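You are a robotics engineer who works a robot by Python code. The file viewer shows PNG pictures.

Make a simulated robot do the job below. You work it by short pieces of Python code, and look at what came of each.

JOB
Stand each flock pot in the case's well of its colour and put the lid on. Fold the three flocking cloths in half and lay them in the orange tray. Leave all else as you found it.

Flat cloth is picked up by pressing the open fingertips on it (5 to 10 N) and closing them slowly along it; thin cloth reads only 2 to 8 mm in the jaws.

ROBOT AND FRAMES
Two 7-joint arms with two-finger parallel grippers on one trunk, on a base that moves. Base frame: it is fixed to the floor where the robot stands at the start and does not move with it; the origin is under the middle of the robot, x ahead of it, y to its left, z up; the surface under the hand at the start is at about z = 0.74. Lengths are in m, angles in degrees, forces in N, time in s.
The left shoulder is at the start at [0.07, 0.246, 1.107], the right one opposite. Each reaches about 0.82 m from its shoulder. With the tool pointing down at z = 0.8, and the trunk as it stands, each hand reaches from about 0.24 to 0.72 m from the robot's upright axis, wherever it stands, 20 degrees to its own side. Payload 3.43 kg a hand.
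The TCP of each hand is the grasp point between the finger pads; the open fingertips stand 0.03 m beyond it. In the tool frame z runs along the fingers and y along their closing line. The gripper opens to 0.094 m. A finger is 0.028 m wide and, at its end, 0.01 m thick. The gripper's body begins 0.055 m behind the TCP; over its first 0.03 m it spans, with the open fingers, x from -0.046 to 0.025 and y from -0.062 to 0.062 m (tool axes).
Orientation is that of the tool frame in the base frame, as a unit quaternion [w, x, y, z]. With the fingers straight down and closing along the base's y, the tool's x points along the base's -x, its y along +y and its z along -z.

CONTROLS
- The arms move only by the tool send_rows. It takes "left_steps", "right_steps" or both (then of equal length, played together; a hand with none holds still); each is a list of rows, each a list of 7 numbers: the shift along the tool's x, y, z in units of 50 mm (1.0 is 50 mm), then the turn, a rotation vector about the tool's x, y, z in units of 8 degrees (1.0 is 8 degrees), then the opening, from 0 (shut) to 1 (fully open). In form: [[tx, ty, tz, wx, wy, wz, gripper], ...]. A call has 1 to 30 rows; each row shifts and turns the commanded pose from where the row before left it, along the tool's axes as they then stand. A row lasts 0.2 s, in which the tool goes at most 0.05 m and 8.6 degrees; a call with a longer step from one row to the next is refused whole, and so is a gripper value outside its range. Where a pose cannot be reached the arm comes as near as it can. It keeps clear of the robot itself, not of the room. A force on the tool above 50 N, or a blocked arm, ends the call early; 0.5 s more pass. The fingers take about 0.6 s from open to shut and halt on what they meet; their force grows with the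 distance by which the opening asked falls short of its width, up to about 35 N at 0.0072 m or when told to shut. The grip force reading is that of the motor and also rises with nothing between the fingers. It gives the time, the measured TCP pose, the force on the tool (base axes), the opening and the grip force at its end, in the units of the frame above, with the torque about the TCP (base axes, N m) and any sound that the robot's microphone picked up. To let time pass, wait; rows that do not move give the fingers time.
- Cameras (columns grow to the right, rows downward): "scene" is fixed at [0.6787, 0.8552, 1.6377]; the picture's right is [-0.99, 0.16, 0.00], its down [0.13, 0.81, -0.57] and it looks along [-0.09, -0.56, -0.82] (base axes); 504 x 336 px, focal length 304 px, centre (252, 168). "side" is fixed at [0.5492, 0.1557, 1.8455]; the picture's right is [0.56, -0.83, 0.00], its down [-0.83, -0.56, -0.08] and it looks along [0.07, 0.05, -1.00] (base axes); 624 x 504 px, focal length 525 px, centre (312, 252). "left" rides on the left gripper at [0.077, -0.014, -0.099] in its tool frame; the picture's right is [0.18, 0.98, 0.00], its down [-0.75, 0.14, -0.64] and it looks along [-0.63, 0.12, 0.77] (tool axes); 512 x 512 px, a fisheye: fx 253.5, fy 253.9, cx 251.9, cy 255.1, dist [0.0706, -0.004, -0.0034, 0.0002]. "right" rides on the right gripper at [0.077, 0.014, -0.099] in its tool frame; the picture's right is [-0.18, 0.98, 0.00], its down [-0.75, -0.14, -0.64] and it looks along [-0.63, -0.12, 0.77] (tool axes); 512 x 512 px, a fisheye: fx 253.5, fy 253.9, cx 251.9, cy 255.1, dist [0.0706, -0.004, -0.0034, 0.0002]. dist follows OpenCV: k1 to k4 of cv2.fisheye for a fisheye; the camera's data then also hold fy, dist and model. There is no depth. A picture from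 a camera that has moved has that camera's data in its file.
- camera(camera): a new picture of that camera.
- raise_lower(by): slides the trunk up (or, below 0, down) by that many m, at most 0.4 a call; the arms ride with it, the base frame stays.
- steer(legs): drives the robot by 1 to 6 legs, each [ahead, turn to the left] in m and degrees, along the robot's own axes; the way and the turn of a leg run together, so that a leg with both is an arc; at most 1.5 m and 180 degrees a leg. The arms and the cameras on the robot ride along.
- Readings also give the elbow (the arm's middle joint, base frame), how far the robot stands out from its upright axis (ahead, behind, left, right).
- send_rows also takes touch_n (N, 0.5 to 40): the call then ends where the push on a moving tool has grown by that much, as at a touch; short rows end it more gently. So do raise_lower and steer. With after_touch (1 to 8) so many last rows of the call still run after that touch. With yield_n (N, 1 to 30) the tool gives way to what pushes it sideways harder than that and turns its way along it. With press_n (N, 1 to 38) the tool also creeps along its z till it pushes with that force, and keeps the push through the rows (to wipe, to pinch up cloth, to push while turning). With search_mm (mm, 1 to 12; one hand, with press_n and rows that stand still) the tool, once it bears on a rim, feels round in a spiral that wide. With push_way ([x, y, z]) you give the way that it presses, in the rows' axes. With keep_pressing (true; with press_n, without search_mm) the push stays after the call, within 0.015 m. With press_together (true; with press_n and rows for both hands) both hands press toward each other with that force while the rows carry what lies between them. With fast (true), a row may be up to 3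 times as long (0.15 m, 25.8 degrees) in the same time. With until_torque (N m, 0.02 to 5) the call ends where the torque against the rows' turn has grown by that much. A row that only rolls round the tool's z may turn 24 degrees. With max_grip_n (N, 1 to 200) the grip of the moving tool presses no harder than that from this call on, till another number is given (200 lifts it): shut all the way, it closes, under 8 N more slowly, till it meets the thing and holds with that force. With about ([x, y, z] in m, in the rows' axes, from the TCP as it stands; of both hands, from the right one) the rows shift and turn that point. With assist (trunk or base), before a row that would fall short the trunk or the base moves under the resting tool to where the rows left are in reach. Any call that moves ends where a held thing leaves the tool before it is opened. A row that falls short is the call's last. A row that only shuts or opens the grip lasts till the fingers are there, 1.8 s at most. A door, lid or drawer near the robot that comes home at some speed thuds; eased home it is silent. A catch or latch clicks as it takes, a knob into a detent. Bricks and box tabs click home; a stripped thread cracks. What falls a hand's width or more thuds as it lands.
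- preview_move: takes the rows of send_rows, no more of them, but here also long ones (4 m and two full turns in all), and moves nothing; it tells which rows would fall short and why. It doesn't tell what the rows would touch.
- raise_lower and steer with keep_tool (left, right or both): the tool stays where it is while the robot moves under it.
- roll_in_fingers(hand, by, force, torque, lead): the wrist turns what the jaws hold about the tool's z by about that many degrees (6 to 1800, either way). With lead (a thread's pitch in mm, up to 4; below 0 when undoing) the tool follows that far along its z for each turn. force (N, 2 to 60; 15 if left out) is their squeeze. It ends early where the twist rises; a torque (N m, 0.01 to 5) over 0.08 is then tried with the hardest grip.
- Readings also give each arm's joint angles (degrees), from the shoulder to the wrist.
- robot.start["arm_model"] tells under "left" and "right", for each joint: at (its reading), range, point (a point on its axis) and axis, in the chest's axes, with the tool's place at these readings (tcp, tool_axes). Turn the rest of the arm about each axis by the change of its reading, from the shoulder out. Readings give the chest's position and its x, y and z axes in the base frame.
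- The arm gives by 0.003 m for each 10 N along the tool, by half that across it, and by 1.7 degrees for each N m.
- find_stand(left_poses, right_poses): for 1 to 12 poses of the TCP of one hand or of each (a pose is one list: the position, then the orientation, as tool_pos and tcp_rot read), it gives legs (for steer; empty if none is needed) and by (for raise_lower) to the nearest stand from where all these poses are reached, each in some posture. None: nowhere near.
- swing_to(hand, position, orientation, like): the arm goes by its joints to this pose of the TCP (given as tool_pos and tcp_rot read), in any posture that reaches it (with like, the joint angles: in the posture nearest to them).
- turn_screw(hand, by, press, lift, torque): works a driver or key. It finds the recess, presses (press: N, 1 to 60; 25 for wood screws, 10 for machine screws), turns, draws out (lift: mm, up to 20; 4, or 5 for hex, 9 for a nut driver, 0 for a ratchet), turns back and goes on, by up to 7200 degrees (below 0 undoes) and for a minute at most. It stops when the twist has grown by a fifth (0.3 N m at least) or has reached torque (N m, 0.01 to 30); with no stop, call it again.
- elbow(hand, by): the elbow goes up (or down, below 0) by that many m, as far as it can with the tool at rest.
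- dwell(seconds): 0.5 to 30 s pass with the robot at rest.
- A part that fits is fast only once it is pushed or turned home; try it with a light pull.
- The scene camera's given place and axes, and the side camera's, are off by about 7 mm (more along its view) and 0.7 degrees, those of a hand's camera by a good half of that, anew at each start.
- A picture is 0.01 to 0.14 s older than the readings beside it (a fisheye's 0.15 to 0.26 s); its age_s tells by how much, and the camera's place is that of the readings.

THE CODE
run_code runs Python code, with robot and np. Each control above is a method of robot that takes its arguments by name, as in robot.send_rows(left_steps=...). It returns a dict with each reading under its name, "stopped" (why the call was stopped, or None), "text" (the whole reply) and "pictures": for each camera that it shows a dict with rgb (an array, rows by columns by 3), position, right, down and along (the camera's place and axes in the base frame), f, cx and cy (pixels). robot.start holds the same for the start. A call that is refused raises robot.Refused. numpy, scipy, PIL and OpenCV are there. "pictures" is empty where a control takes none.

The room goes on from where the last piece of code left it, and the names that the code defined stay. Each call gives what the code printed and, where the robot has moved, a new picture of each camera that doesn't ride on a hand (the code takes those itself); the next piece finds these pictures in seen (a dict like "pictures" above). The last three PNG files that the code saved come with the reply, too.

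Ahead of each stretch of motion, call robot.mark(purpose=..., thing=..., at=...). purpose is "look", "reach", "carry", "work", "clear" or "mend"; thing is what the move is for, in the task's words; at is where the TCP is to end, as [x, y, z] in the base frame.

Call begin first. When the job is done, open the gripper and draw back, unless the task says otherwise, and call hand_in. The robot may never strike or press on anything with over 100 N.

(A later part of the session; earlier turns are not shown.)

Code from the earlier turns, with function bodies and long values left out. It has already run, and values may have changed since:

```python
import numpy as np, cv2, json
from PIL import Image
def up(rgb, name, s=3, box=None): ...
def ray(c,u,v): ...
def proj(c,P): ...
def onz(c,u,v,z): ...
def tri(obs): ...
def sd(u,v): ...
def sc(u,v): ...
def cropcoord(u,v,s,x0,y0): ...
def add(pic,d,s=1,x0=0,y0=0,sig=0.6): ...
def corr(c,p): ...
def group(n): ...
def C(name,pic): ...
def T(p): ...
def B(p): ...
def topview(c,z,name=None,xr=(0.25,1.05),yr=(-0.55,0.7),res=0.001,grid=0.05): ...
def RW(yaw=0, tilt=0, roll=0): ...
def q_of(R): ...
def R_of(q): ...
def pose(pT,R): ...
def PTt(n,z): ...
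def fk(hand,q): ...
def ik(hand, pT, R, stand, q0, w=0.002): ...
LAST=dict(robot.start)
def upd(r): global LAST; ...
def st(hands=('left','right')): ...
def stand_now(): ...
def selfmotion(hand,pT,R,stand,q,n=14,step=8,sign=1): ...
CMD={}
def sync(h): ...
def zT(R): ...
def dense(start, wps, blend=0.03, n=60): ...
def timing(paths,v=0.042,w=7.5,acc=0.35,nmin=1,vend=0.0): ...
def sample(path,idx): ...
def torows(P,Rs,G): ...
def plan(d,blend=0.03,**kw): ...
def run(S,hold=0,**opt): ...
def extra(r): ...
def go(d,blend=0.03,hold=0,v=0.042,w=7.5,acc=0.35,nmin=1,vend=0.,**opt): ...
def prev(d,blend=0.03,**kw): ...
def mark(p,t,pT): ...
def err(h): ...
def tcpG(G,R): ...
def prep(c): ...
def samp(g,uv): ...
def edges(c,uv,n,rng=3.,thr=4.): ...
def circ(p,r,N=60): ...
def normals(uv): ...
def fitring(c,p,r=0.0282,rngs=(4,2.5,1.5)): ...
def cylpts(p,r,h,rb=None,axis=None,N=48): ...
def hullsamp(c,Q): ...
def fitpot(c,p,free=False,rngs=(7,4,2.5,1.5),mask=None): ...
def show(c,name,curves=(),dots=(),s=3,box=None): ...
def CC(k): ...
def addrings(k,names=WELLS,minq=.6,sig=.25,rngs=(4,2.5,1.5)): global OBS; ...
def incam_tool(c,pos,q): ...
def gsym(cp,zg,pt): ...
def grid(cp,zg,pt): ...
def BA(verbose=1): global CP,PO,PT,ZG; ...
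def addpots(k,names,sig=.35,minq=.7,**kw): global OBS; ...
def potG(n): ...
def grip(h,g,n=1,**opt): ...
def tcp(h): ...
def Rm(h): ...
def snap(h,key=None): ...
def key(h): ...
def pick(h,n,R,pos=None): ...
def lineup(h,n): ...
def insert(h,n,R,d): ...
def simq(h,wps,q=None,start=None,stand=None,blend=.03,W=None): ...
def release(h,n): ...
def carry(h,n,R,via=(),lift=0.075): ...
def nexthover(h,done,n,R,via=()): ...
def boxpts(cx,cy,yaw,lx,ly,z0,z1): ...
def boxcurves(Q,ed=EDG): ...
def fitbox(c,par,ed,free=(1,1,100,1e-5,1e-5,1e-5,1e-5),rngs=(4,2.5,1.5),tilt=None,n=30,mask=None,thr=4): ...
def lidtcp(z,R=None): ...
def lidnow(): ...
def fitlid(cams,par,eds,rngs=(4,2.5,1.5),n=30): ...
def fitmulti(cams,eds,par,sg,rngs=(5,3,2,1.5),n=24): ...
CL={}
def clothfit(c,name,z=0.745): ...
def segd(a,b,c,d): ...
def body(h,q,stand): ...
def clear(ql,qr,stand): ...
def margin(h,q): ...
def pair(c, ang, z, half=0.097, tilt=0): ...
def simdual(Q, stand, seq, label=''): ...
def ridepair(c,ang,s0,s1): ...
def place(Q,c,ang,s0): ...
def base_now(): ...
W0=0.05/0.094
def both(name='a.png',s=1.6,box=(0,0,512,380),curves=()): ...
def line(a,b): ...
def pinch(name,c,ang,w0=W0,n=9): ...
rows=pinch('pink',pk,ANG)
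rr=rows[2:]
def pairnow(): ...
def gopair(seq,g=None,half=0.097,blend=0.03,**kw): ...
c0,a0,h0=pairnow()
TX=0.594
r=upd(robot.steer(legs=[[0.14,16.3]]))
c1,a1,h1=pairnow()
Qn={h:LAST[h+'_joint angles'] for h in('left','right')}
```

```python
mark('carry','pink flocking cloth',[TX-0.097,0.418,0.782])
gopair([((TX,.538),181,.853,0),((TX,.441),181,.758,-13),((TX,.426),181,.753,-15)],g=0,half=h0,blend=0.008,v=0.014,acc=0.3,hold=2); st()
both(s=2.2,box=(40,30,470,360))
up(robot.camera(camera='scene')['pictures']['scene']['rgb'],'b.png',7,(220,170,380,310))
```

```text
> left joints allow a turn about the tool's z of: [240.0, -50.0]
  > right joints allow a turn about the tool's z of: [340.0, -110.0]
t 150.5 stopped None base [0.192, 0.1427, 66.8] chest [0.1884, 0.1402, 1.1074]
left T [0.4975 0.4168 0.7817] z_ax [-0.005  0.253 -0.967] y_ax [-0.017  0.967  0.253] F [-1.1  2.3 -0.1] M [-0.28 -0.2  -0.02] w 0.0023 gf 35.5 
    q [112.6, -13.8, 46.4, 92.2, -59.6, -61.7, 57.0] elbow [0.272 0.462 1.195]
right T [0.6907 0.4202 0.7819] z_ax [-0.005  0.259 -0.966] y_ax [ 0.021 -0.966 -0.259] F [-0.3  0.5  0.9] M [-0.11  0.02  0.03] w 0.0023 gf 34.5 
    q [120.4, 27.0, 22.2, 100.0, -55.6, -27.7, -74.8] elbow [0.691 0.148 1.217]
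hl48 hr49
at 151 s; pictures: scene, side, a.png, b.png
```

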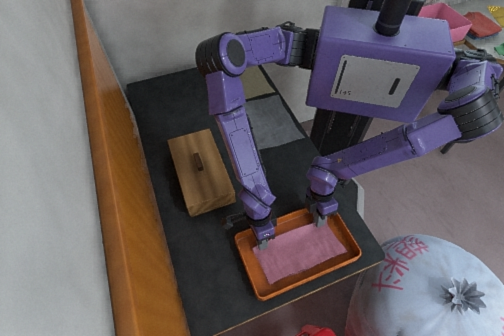

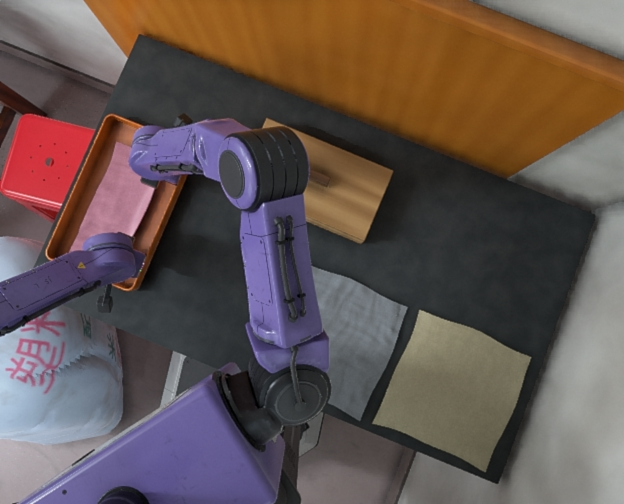

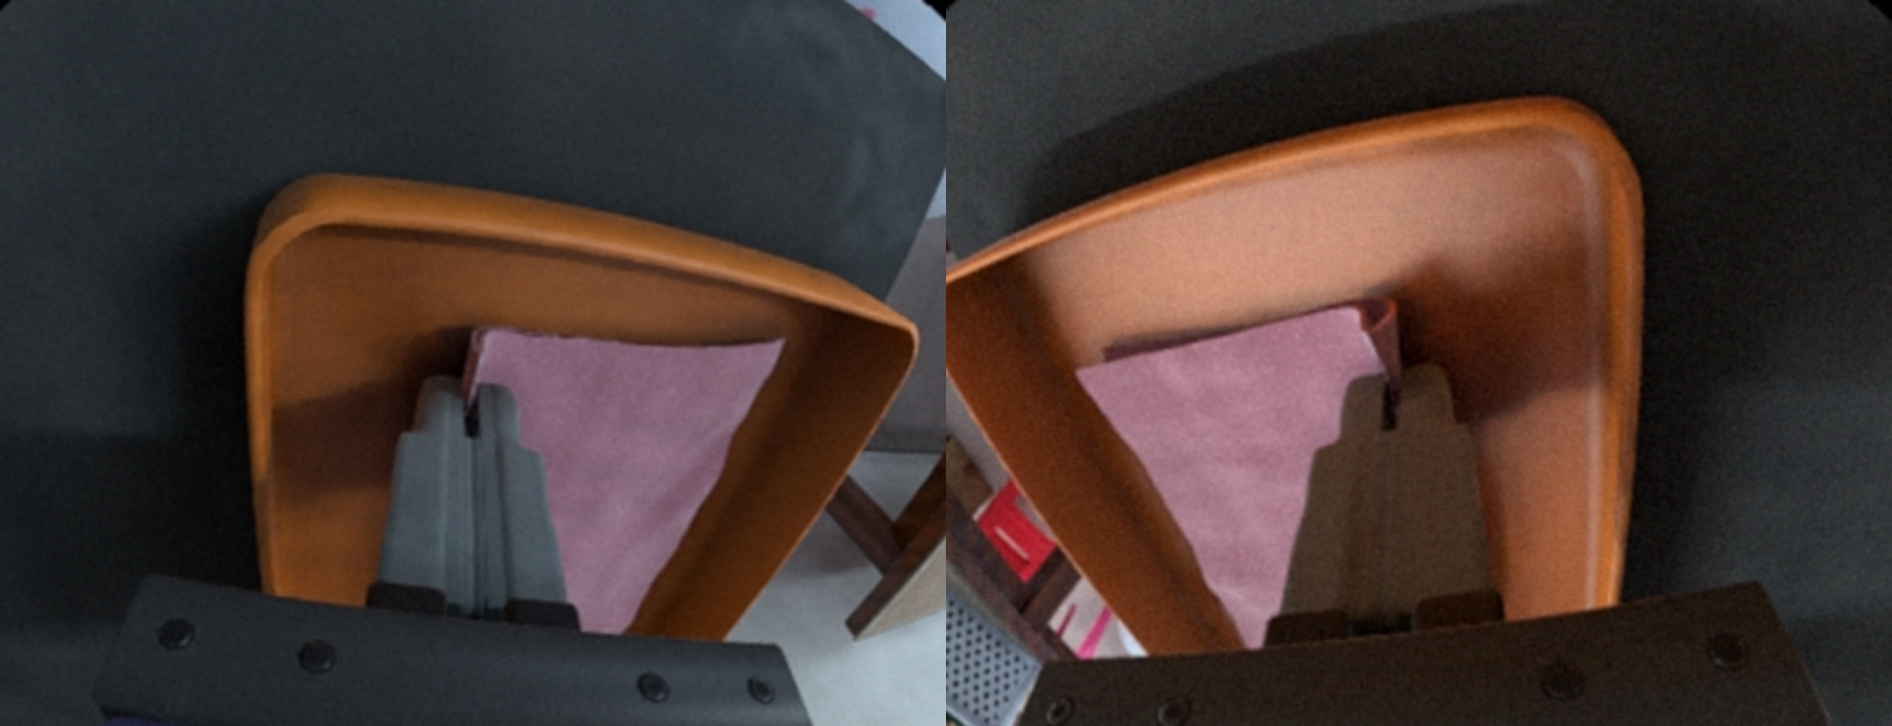

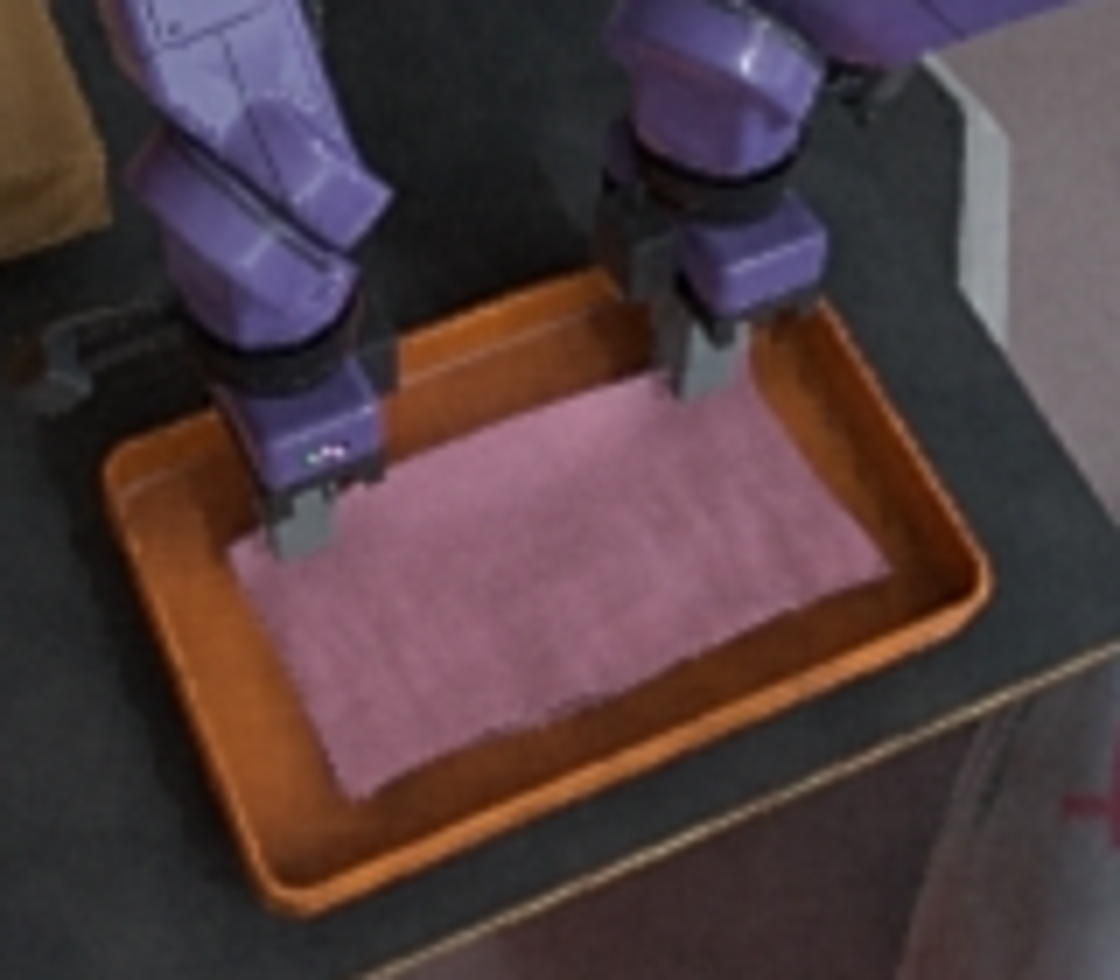

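```python
def letgo(name,Y,z,nxt):
    mark('clear',name+' flocking cloth',[TX-0.097,Y-0.015,0.87])
    r=upd(robot.send_rows(left_steps=[[0,0,0,0,0,0,.22]],right_steps=[[0,0,0,0,0,0,.22]])); extra(r)
    for h in CMD: CMD[h][2]=.22
    gopair([((TX,Y-0.010),181,z+0.010,-15,.22),((TX,Y-0.016),181,0.825,-10,.25),nxt],half=h0,blend=[0.006,0.02],v=0.03,acc=0.25,hold=1)
gy=(0.5075,-0.0365)
b=base_now(); d=0.15; turn=-b[2]; mh=np.radians(b[2]+turn/2); chord=d*np.sinc(np.radians(turn)/2/np.pi)
SG=(b[0]-chord*np.cos(mh),b[1]-chord*np.sin(mh),0,1.107); print(SG)
cn,an=ridepair(gy,90,SG,(*b,1.107)); print(cn,an)
Qn={h:LAST[h+'_joint angles'] for h in('left','right')}
Qs=simdual(Qn,stand_now(),[((TX,.426),181,.753,-15),((TX,.41),181,.825,-10),(cn,an,.84,0)],'retreat')
Qs=simdual(Qs,SG,[(gy,90,.84,0),(gy,90,.742,0),(gy,90,.915,0)],'grey')
letgo('pink',0.426,0.753,(cn,an,0.84,0,W0)); st()
both(s=1.8,box=(0,0,512,380))
up(robot.camera(camera='scene')['pictures']['scene']['rgb'],'b.png',7,(220,170,380,310))
```

```text
(np.float64(0.0887221726544846), np.float64(0.03489280089757704), 0, 1.107)
(np.float64(0.5129841486948844), np.float64(0.406105791858148)) 145.4
retreat err 0.0 gap 0.064 ('wr', 'wr') wallY -0.042 {'left': (9, 2), 'right': (23, 4)} 
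    L [114.  18.  58. 107. -52. -73.   9.] R [144.  13.  19. 121. -30. -40. -36.]
grey err 0.0 gap 0.064 ('wr', 'wr') wallY -0.348 {'left': (35, 4), 'right': (15, 1)} 
    L [122.  21.  63. 109. -41. -81.   9.] R [155.  18.  22. 122. -21. -54. -35.]
  > left joints allow a turn about the tool's z of: [240.0, -50.0]
  > right joints allow a turn about the tool's z of: [340.0, -110.0]
  > left joints allow a turn about the tool's z of: [200.0, -200.0]
  > right joints allow a turn about the tool's z of: [150.0, -170.0]
t 153.8 stopped None base [0.192, 0.1427, 66.8] chest [0.1885, 0.1403, 1.1065]
left T [0.4333 0.4608 0.8696] z_ax [ 0.    -0.004 -1.   ] y_ax [ 0.566  0.824 -0.004] F [-0.1 -0.4  0.3] M [ 0.05 -0.02  0.02] w 0.0504 gf 0.0 
    q [114.4, 17.6, 58.2, 107.0, -51.9, -72.6, 8.4] elbow [0.146 0.552 1.21 ]
right T [0.5923 0.3515 0.8691] z_ax [ 0.003  0.003 -1.   ] y_ax [-0.571 -0.821 -0.004] F [ 1.  -0.3  0.2] M [0.03 0.15 0.02] w 0.0499 gf 0.1 
    q [144.7, 12.4, 19.2, 120.7, -29.4, -39.7, -35.8] elbow [0.604 0.143 1.323]
hl50 hr51
at 154 s; pictures: scene, side, a.png, b.png
```

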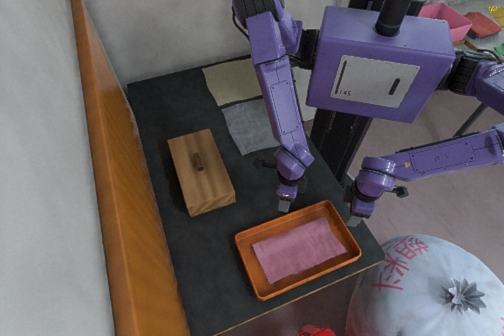

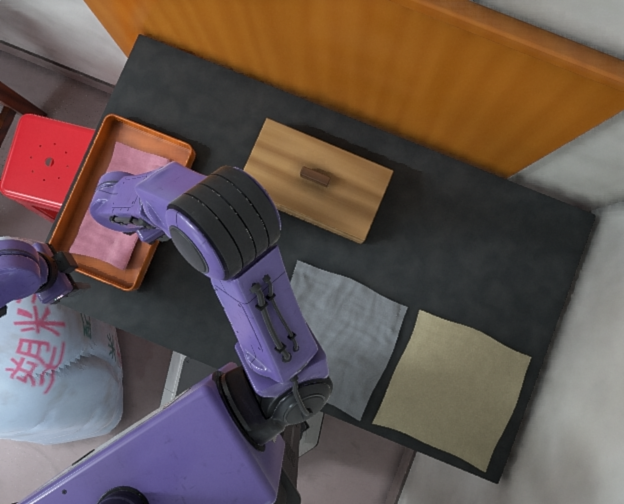

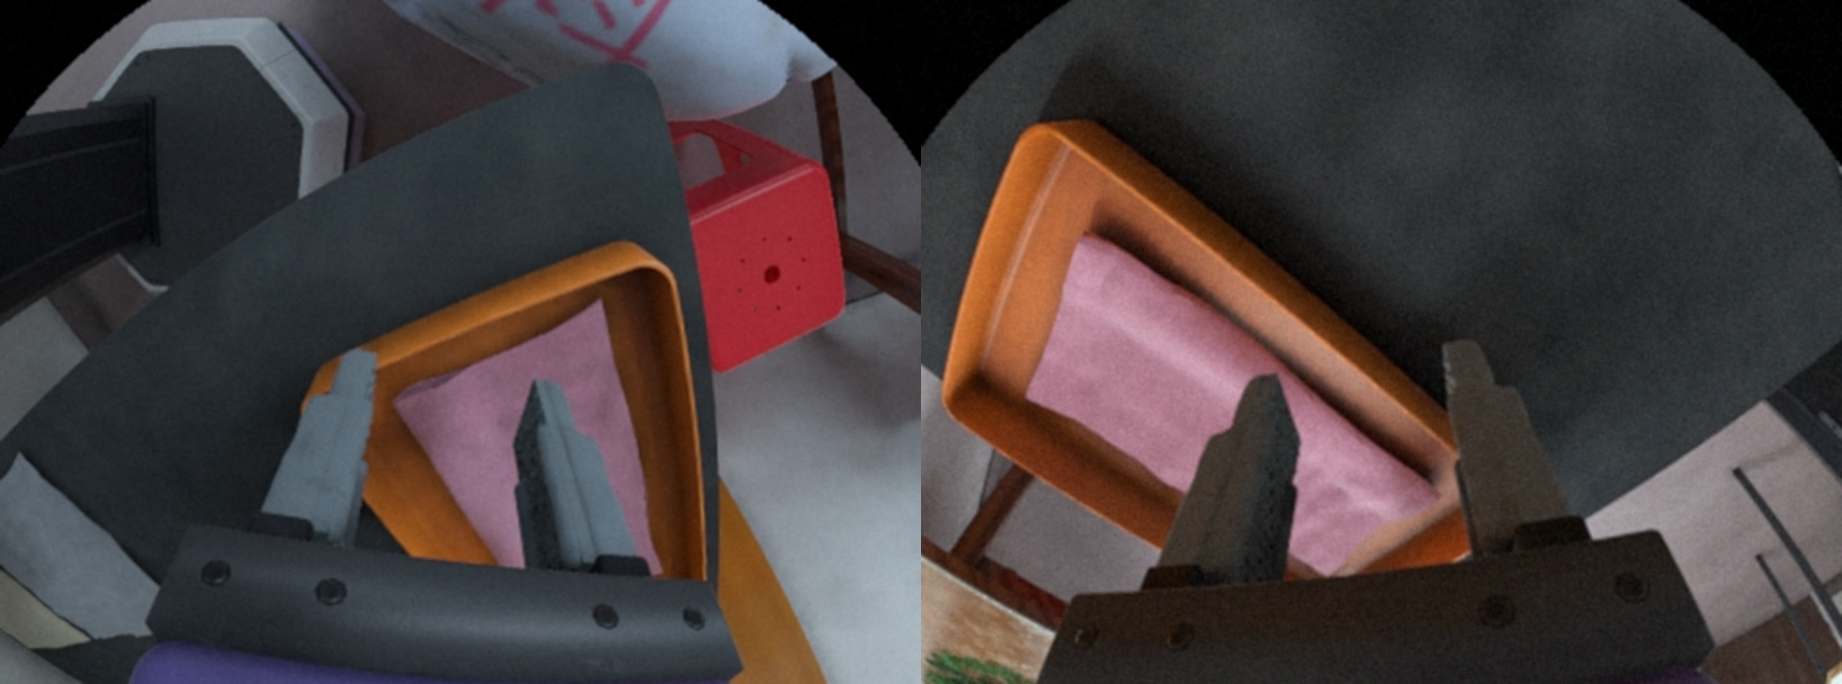

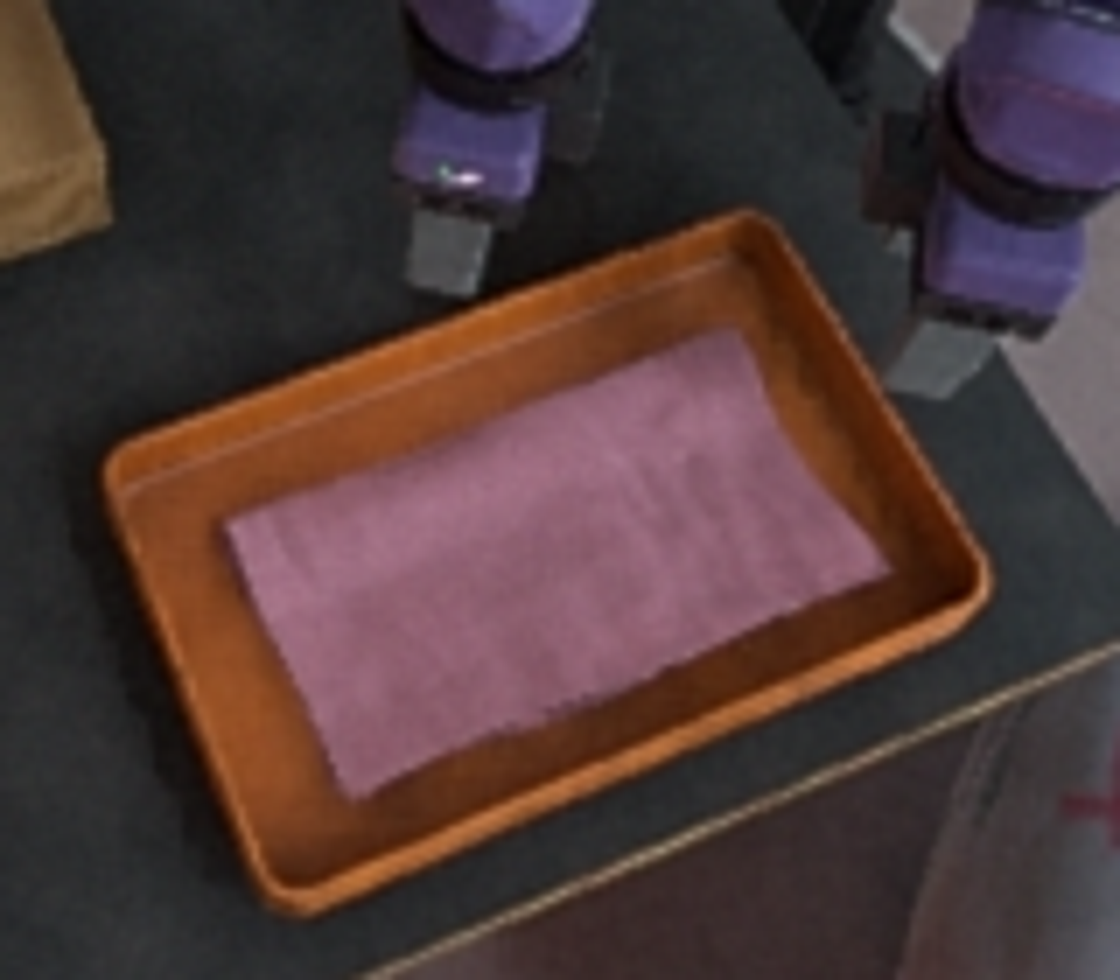

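```python
P=pair(gy,90,0.775); mark('reach','grey flocking cloth',P['left'][0])
r=upd(robot.steer(legs=[[-0.15,float(turn)]])); extra(r); sync('left'); sync('right'); print(base_now(),pairnow())
cs=CL['grey']; mL=(cs[1]+cs[2])/2; mR=(cs[0]+cs[3])/2; print(mL,mR)
ag=np.degrees(np.arctan2(*(mL-mR)[1::-1])); gy=tuple(((mL+mR)/2)[:2]+[0,-0.004]); print(gy,ag)
if not r['stopped']:
    gopair([(gy,ag,0.778,0)],g=W0,v=0.03,hold=2); st()
    both(curves=[line(mL,mR)]+[line(cs[i],cs[(i+1)%4]) for i in range(4)],s=1.8)
    pc=robot.camera(camera='side')['pictures']['side']; pd=robot.camera(camera='scene')['pictures']['scene']
    Image.fromarray(np.hstack([topview(C('side',pc),0.748,None,(0.42,0.78),(0.35,0.59),0.0004),topview(C('scene',pd),0.748,None,(0.42,0.78),(0.35,0.59),0.0004)])).save('b.png')
```

```text
[0.0832 0.0337 0.4   ] (array([ 0.5088, -0.0392,  0.8393]), np.float64(90.3969335078109), np.float64(0.09686405976346436))
[0.5028 0.0892 0.7464] [ 0.5017 -0.1618  0.7455]
(np.float64(0.5022696644881571), np.float64(-0.04027468573595383)) 89.7556516314061
  > left joints allow a turn about the tool's z of: [190.0, -200.0]
  > right joints allow a turn about the tool's z of: [150.0, -170.0]
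t 158.4 stopped None base [0.0749, 0.0495, 11.8] chest [0.0772, 0.0481, 1.1059]
left T [0.5019 0.0564 0.8086] z_ax [-0.003 -0.003 -1.   ] y_ax [ 1.     0.001 -0.003] F [-0.2 -0.3 -0.1] M [ 0.03 -0.03  0.03] w 0.0504 gf 0.0 
    q [108.2, 14.7, 54.2, 105.3, -60.5, -66.1, 9.0] elbow [0.43  0.331 1.179]
right T [ 0.5014 -0.1374  0.808 ] z_ax [ 0.001 -0.002 -1.   ] y_ax [-1.     0.005 -0.001] F [-0.1  0.5  0. ] M [-0.07  0.01  0.02] w 0.0499 gf 0.1 
    q [136.0, 7.0, 16.2, 119.3, -35.4, -28.3, -35.1] elbow [ 0.378 -0.239  1.293]
hl52 hr53
at 158 s; pictures: scene, side, a.png, b.png
```

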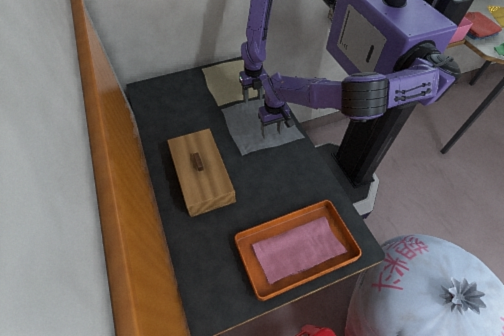

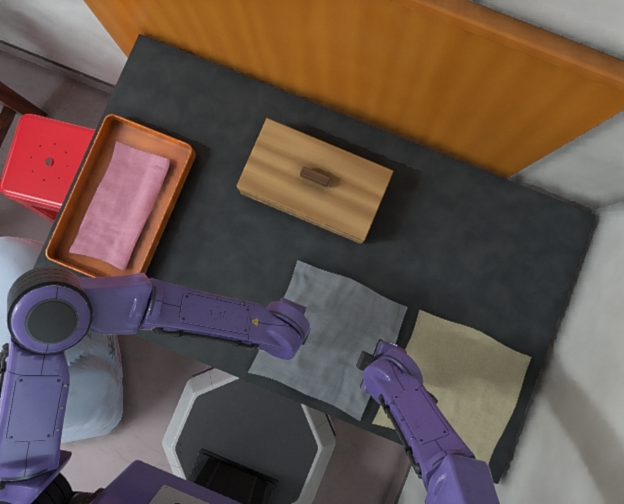

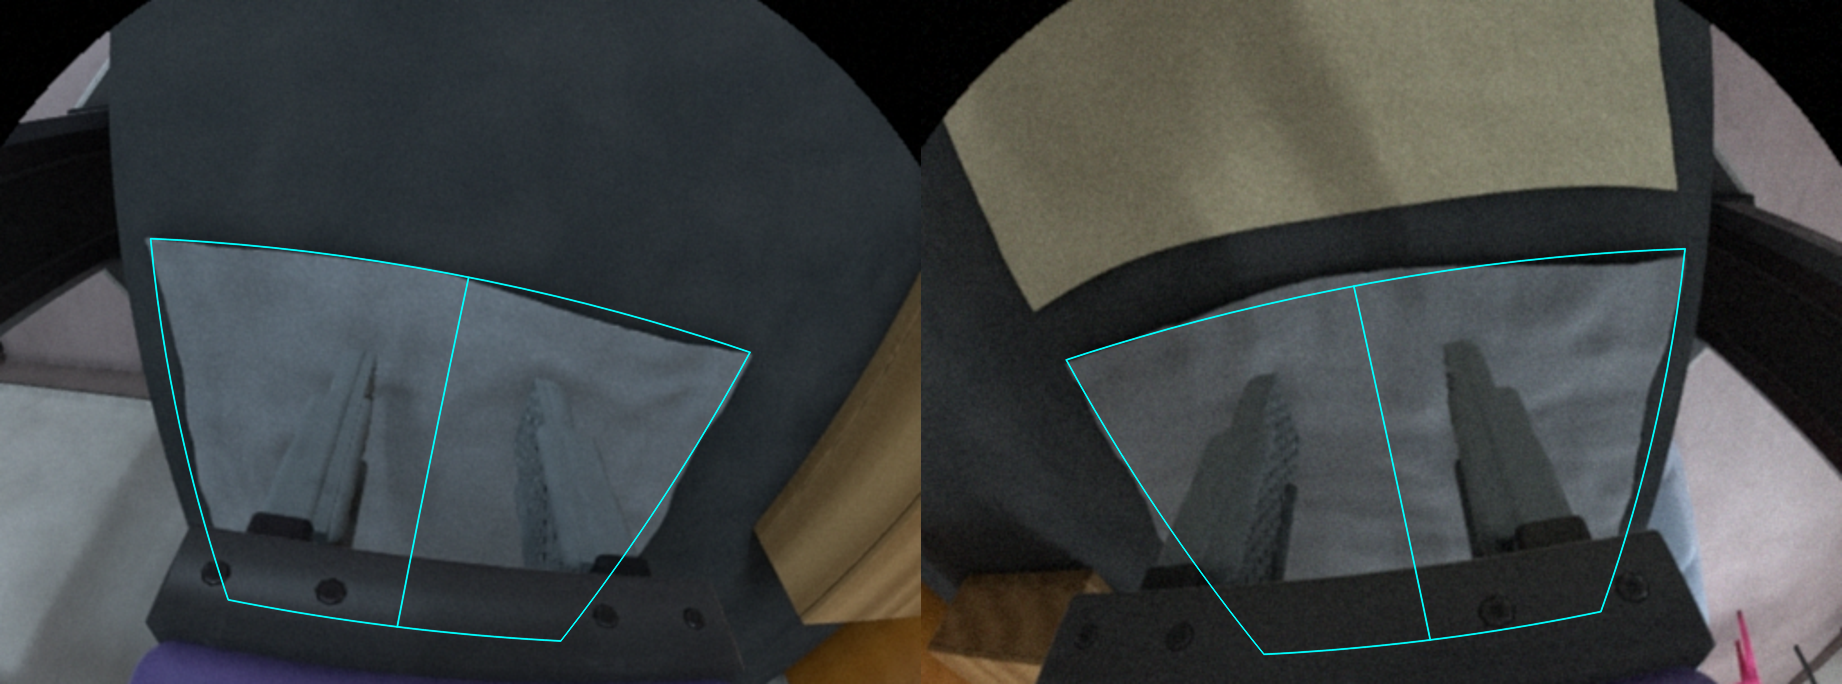

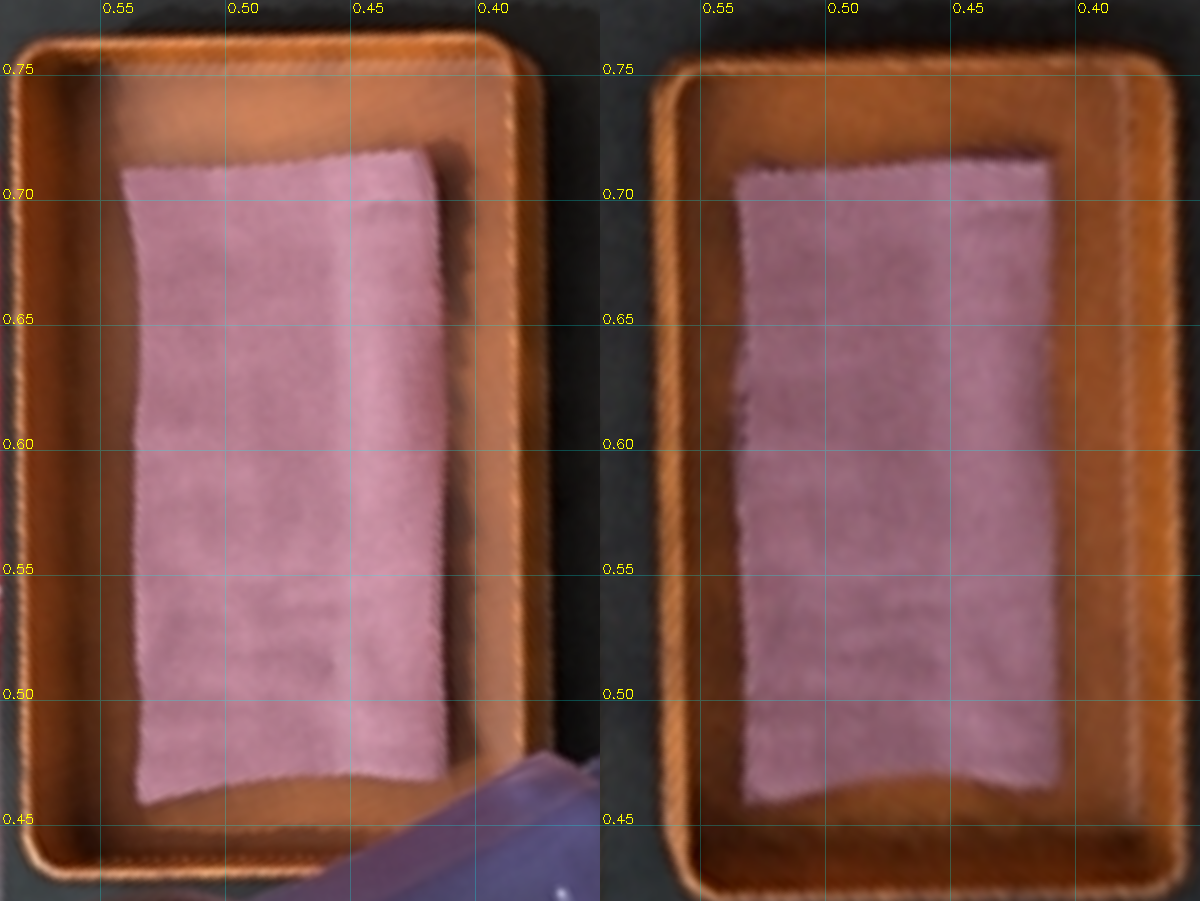

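```python
def pinch(name,c,ang,w0=W0,n=9):
    sync('left');sync('right'); P=pair(c,ang,0.7445)
    mark('reach',name+' flocking cloth',P['left'][0])
    go({h:[(*P[h],w0)] for h in P},v=0.018)
    mark('work',name+' flocking cloth',P['left'][0]-[0,0,0.003])
    rows=[[0,0,0,0,0,0,w0]]*5+[[0,0,0,0,0,0,float(g)] for g in np.linspace(w0,0,n+1)[1:]]+[[0,0,0,0,0,0,0.]]
    r=upd(robot.send_rows(left_steps=rows,right_steps=rows,press_n=7)); extra(r); st()
    CMD['left'][2]=0;CMD['right'][2]=0
gy=(0.504,-0.038)
pinch('grey',gy,ag)
kl,kr=both(s=2.0,box=(40,60,470,360))
```

```text
> left joints allow a turn about the tool's z of: [190.0, -200.0]
  > right joints allow a turn about the tool's z of: [160.0, -170.0]
  > left joints allow a turn about the tool's z of: [190.0, -200.0]
  > right joints allow a turn about the tool's z of: [160.0, -170.0]
t 164.9 stopped None base [0.0749, 0.0495, 11.8] chest [0.0763, 0.0481, 1.107]
left T [0.5051 0.0588 0.7716] z_ax [ 0.007  0.001 -1.   ] y_ax [ 1.    -0.009  0.007] F [ 2.2 -0.4  6.4] M [-0.02 -0.03  0.05] w 0.0023 gf 35.0 
    q [103.7, 12.9, 51.8, 102.2, -65.9, -62.5, 8.5] elbow [0.436 0.323 1.157]
right T [ 0.5028 -0.1344  0.7713] z_ax [ 0.  0. -1.] y_ax [-1.     0.002  0.   ] F [-0.7  0.1  5.8] M [-0.11 -0.03  0.02] w 0.0023 gf 34.7 
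    q [129.2, 3.6, 14.8, 115.7, -37.7, -23.2, -35.1] elbow [ 0.399 -0.222  1.268]
hl54 hr55
at 165 s; pictures: scene, side, a.png
```

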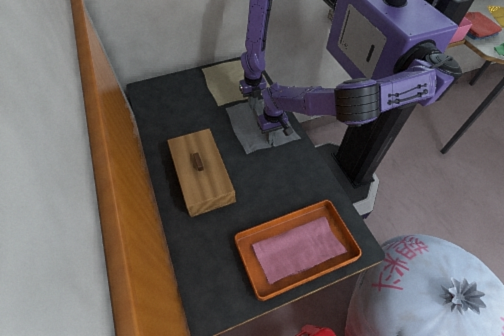

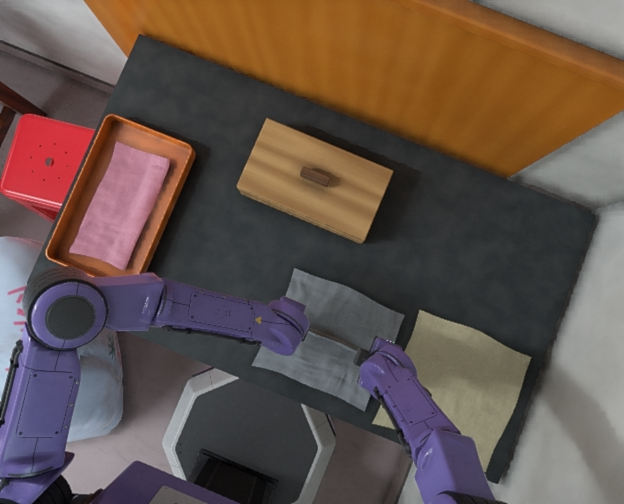

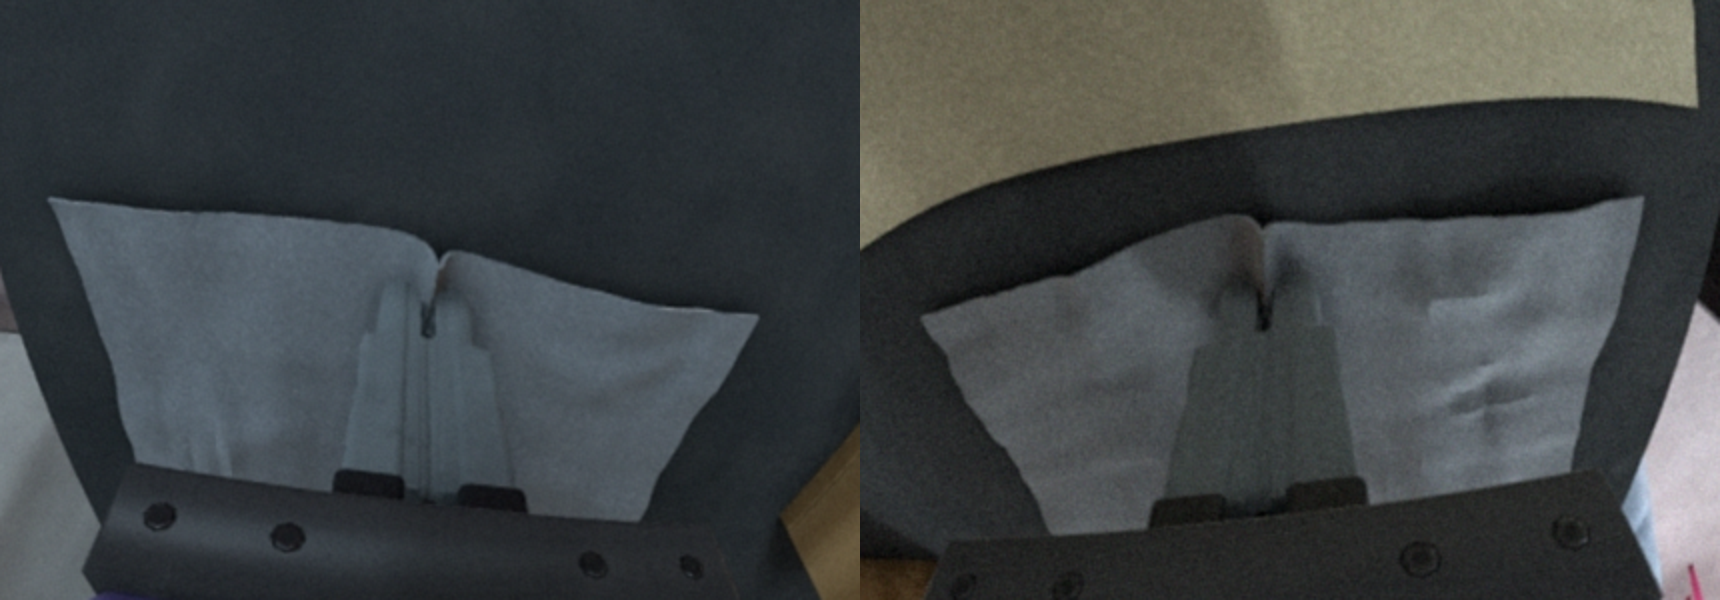

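```python
for k,us in((kl,[(48,198),(759,316)]),(kr,[(919-860,316),(1644-860,196)])):
    print(k,[T(onz(CC(k),*cropcoord(*u,2.0,40,60),0.744)) for u in us])
sync('left');sync('right'); c0,a0,h0=pairnow(); print(c0,a0,h0)
mark('work','grey flocking cloth (fold)',tcp('left')+[0,0,0.17])
gopair([(c0[:2],a0,0.918,0)],g=0,half=h0,v=0.024,acc=0.25)
print(LAST['left_gripper_width'],LAST['right_gripper_width'])
if min(LAST['left_gripper_width'],LAST['right_gripper_width'])>0.001 and not LAST['stopped']:
    mark('carry','grey flocking cloth',[TX-0.097,0.425,0.795])
    r=upd(robot.steer(legs=[[0.15,55.5]])); extra(r); sync('left'); sync('right'); print(base_now())
    c1,a1,h1=pairnow(); print(c1,a1,h1)
    if not r['stopped']:
        gopair([((TX,.54),181,.91,0),((TX,.542),181,.872,0)],g=0,half=h0,blend=0.012,v=0.025,w=5,acc=0.2,hold=4); st()
both(s=2.2,box=(70,30,440,360))
```

```text
hl54 [array([0.3893, 0.0885, 0.744 ]), array([0.6173, 0.0852, 0.744 ])]
hr55 [array([ 0.6143, -0.161 ,  0.744 ]), array([ 0.3946, -0.1576,  0.744 ])]
[ 0.5041 -0.0378  0.7415] 89.2706166478545 0.09665260611652945
  > left joints allow a turn about the tool's z of: [230.0, -210.0]
  > right joints allow a turn about the tool's z of: [150.0, -180.0]
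0.0023 0.0023
[ 0.2131  0.0982 55.9   ]
[0.5089 0.4062 0.9144] 144.83112329151075 0.09699196750179491
  > left joints allow a turn about the tool's z of: [220.0, -160.0]
  > right joints allow a turn about the tool's z of: [270.0, -110.0]
t 175.3 stopped None base [0.1895, 0.1384, 67.3] chest [0.1897, 0.1405, 1.106]
left T [0.4978 0.5399 0.9023] z_ax [-0.002  0.    -1.   ] y_ax [-0.015  1.     0.   ] F [-0.1 -0.6  0.3] M [ 0.06 -0.09  0.  ] w 0.0023 gf 35.2 
    q [116.5, 7.4, 53.0, 81.9, -34.3, -76.7, 24.5] elbow [0.188 0.525 1.22 ]
right T [0.6906 0.5431 0.9021] z_ax [ 0.001  0.006 -1.   ] y_ax [ 0.015 -1.    -0.006] F [-0.4  0.1  0.7] M [-0.01  0.03 -0.03] w 0.0023 gf 34.8 
    q [114.7, 8.6, 35.0, 59.4, -16.6, -78.0, -76.2] elbow [0.631 0.231 1.205]
hl56 hr57
at 175 s; pictures: scene, side, a.png
```

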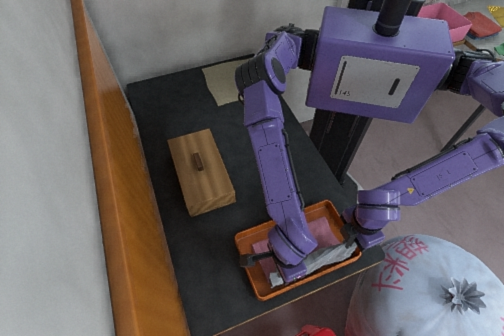

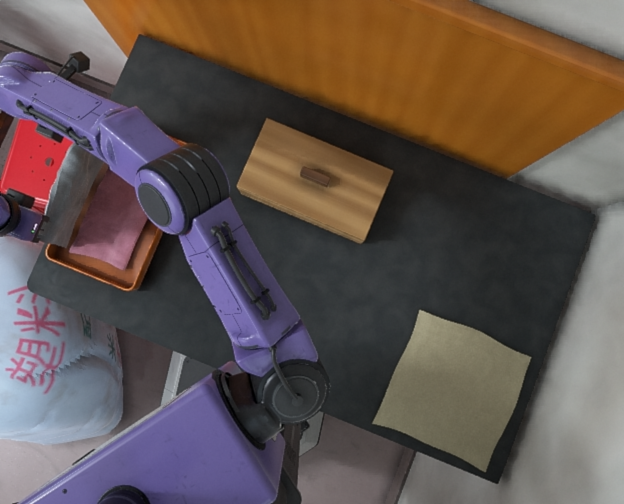

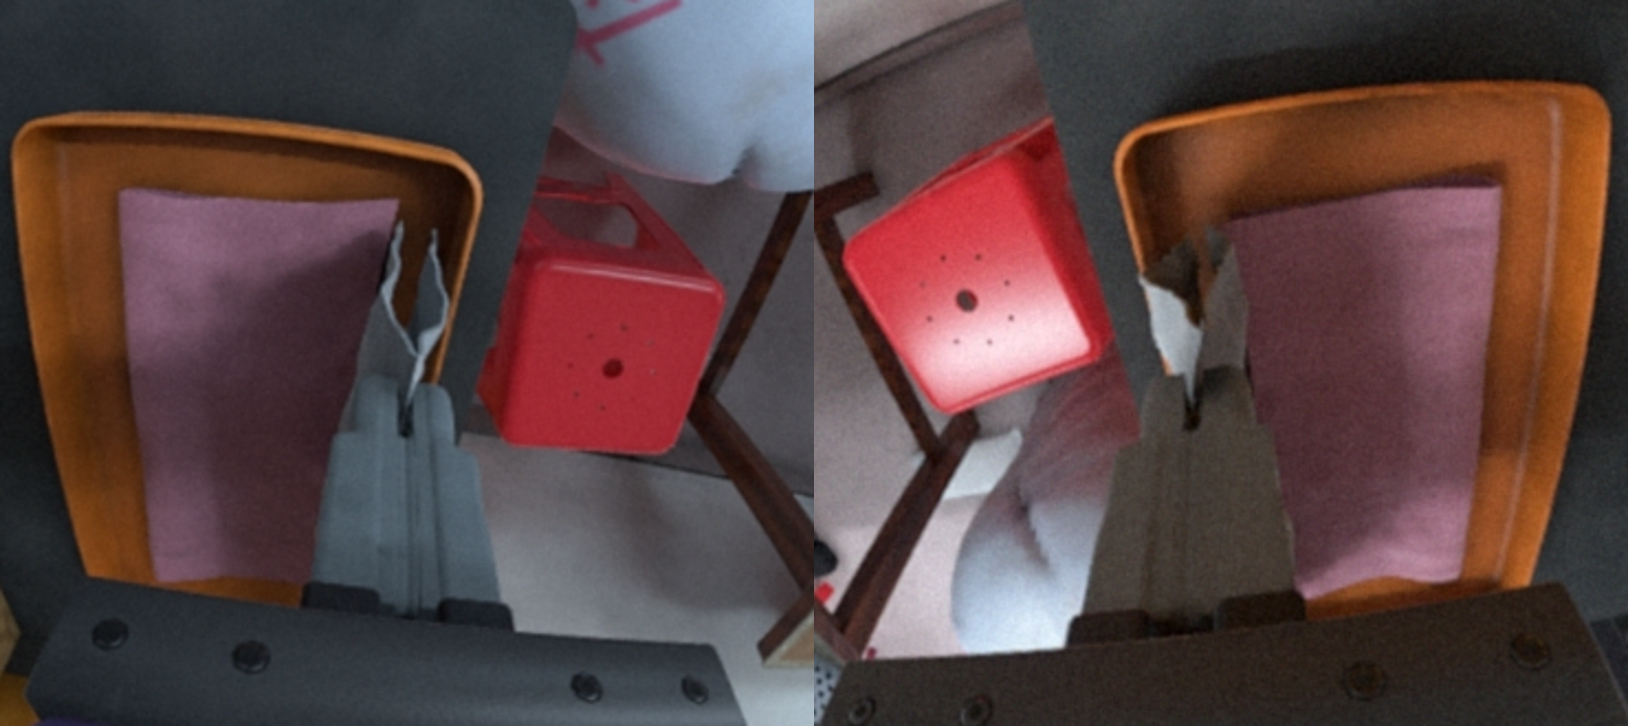

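```python
mark('carry','grey flocking cloth',[TX-0.097,0.414,0.795])
gopair([((TX,.533),181,.864,0),((TX,.436),181,.771,-13),((TX,.422),181,.766,-15)],g=0,half=h0,blend=0.008,v=0.014,acc=0.3,hold=2); st()
both(s=2.2,box=(40,30,470,360))
up(robot.camera(camera='scene')['pictures']['scene']['rgb'],'b.png',7,(220,170,380,310))
```

```text
> left joints allow a turn about the tool's z of: [240.0, -40.0]
  > right joints allow a turn about the tool's z of: [340.0, -110.0]
t 178.9 stopped None base [0.1895, 0.1384, 67.3] chest [0.1897, 0.1404, 1.107]
left T [0.4974 0.4123 0.7949] z_ax [-0.006  0.256 -0.967] y_ax [-0.012  0.967  0.256] F [-0.7  2.  -0.3] M [-0.27 -0.14 -0.02] w 0.0023 gf 34.8 
    q [114.7, -13.7, 47.8, 93.4, -58.0, -62.7, 56.9] elbow [0.269 0.46  1.204]
right T [0.6902 0.4159 0.795 ] z_ax [ 0.     0.261 -0.965] y_ax [ 0.015 -0.965 -0.261] F [ 0.6 -0.2  0.2] M [0.01 0.13 0.03] w 0.0023 gf 34.7 
    q [124.6, 25.3, 18.7, 102.8, -51.7, -25.5, -77.0] elbow [0.684 0.15  1.235]
hl58 hr59
at 179 s; pictures: scene, side, a.png, b.png
```

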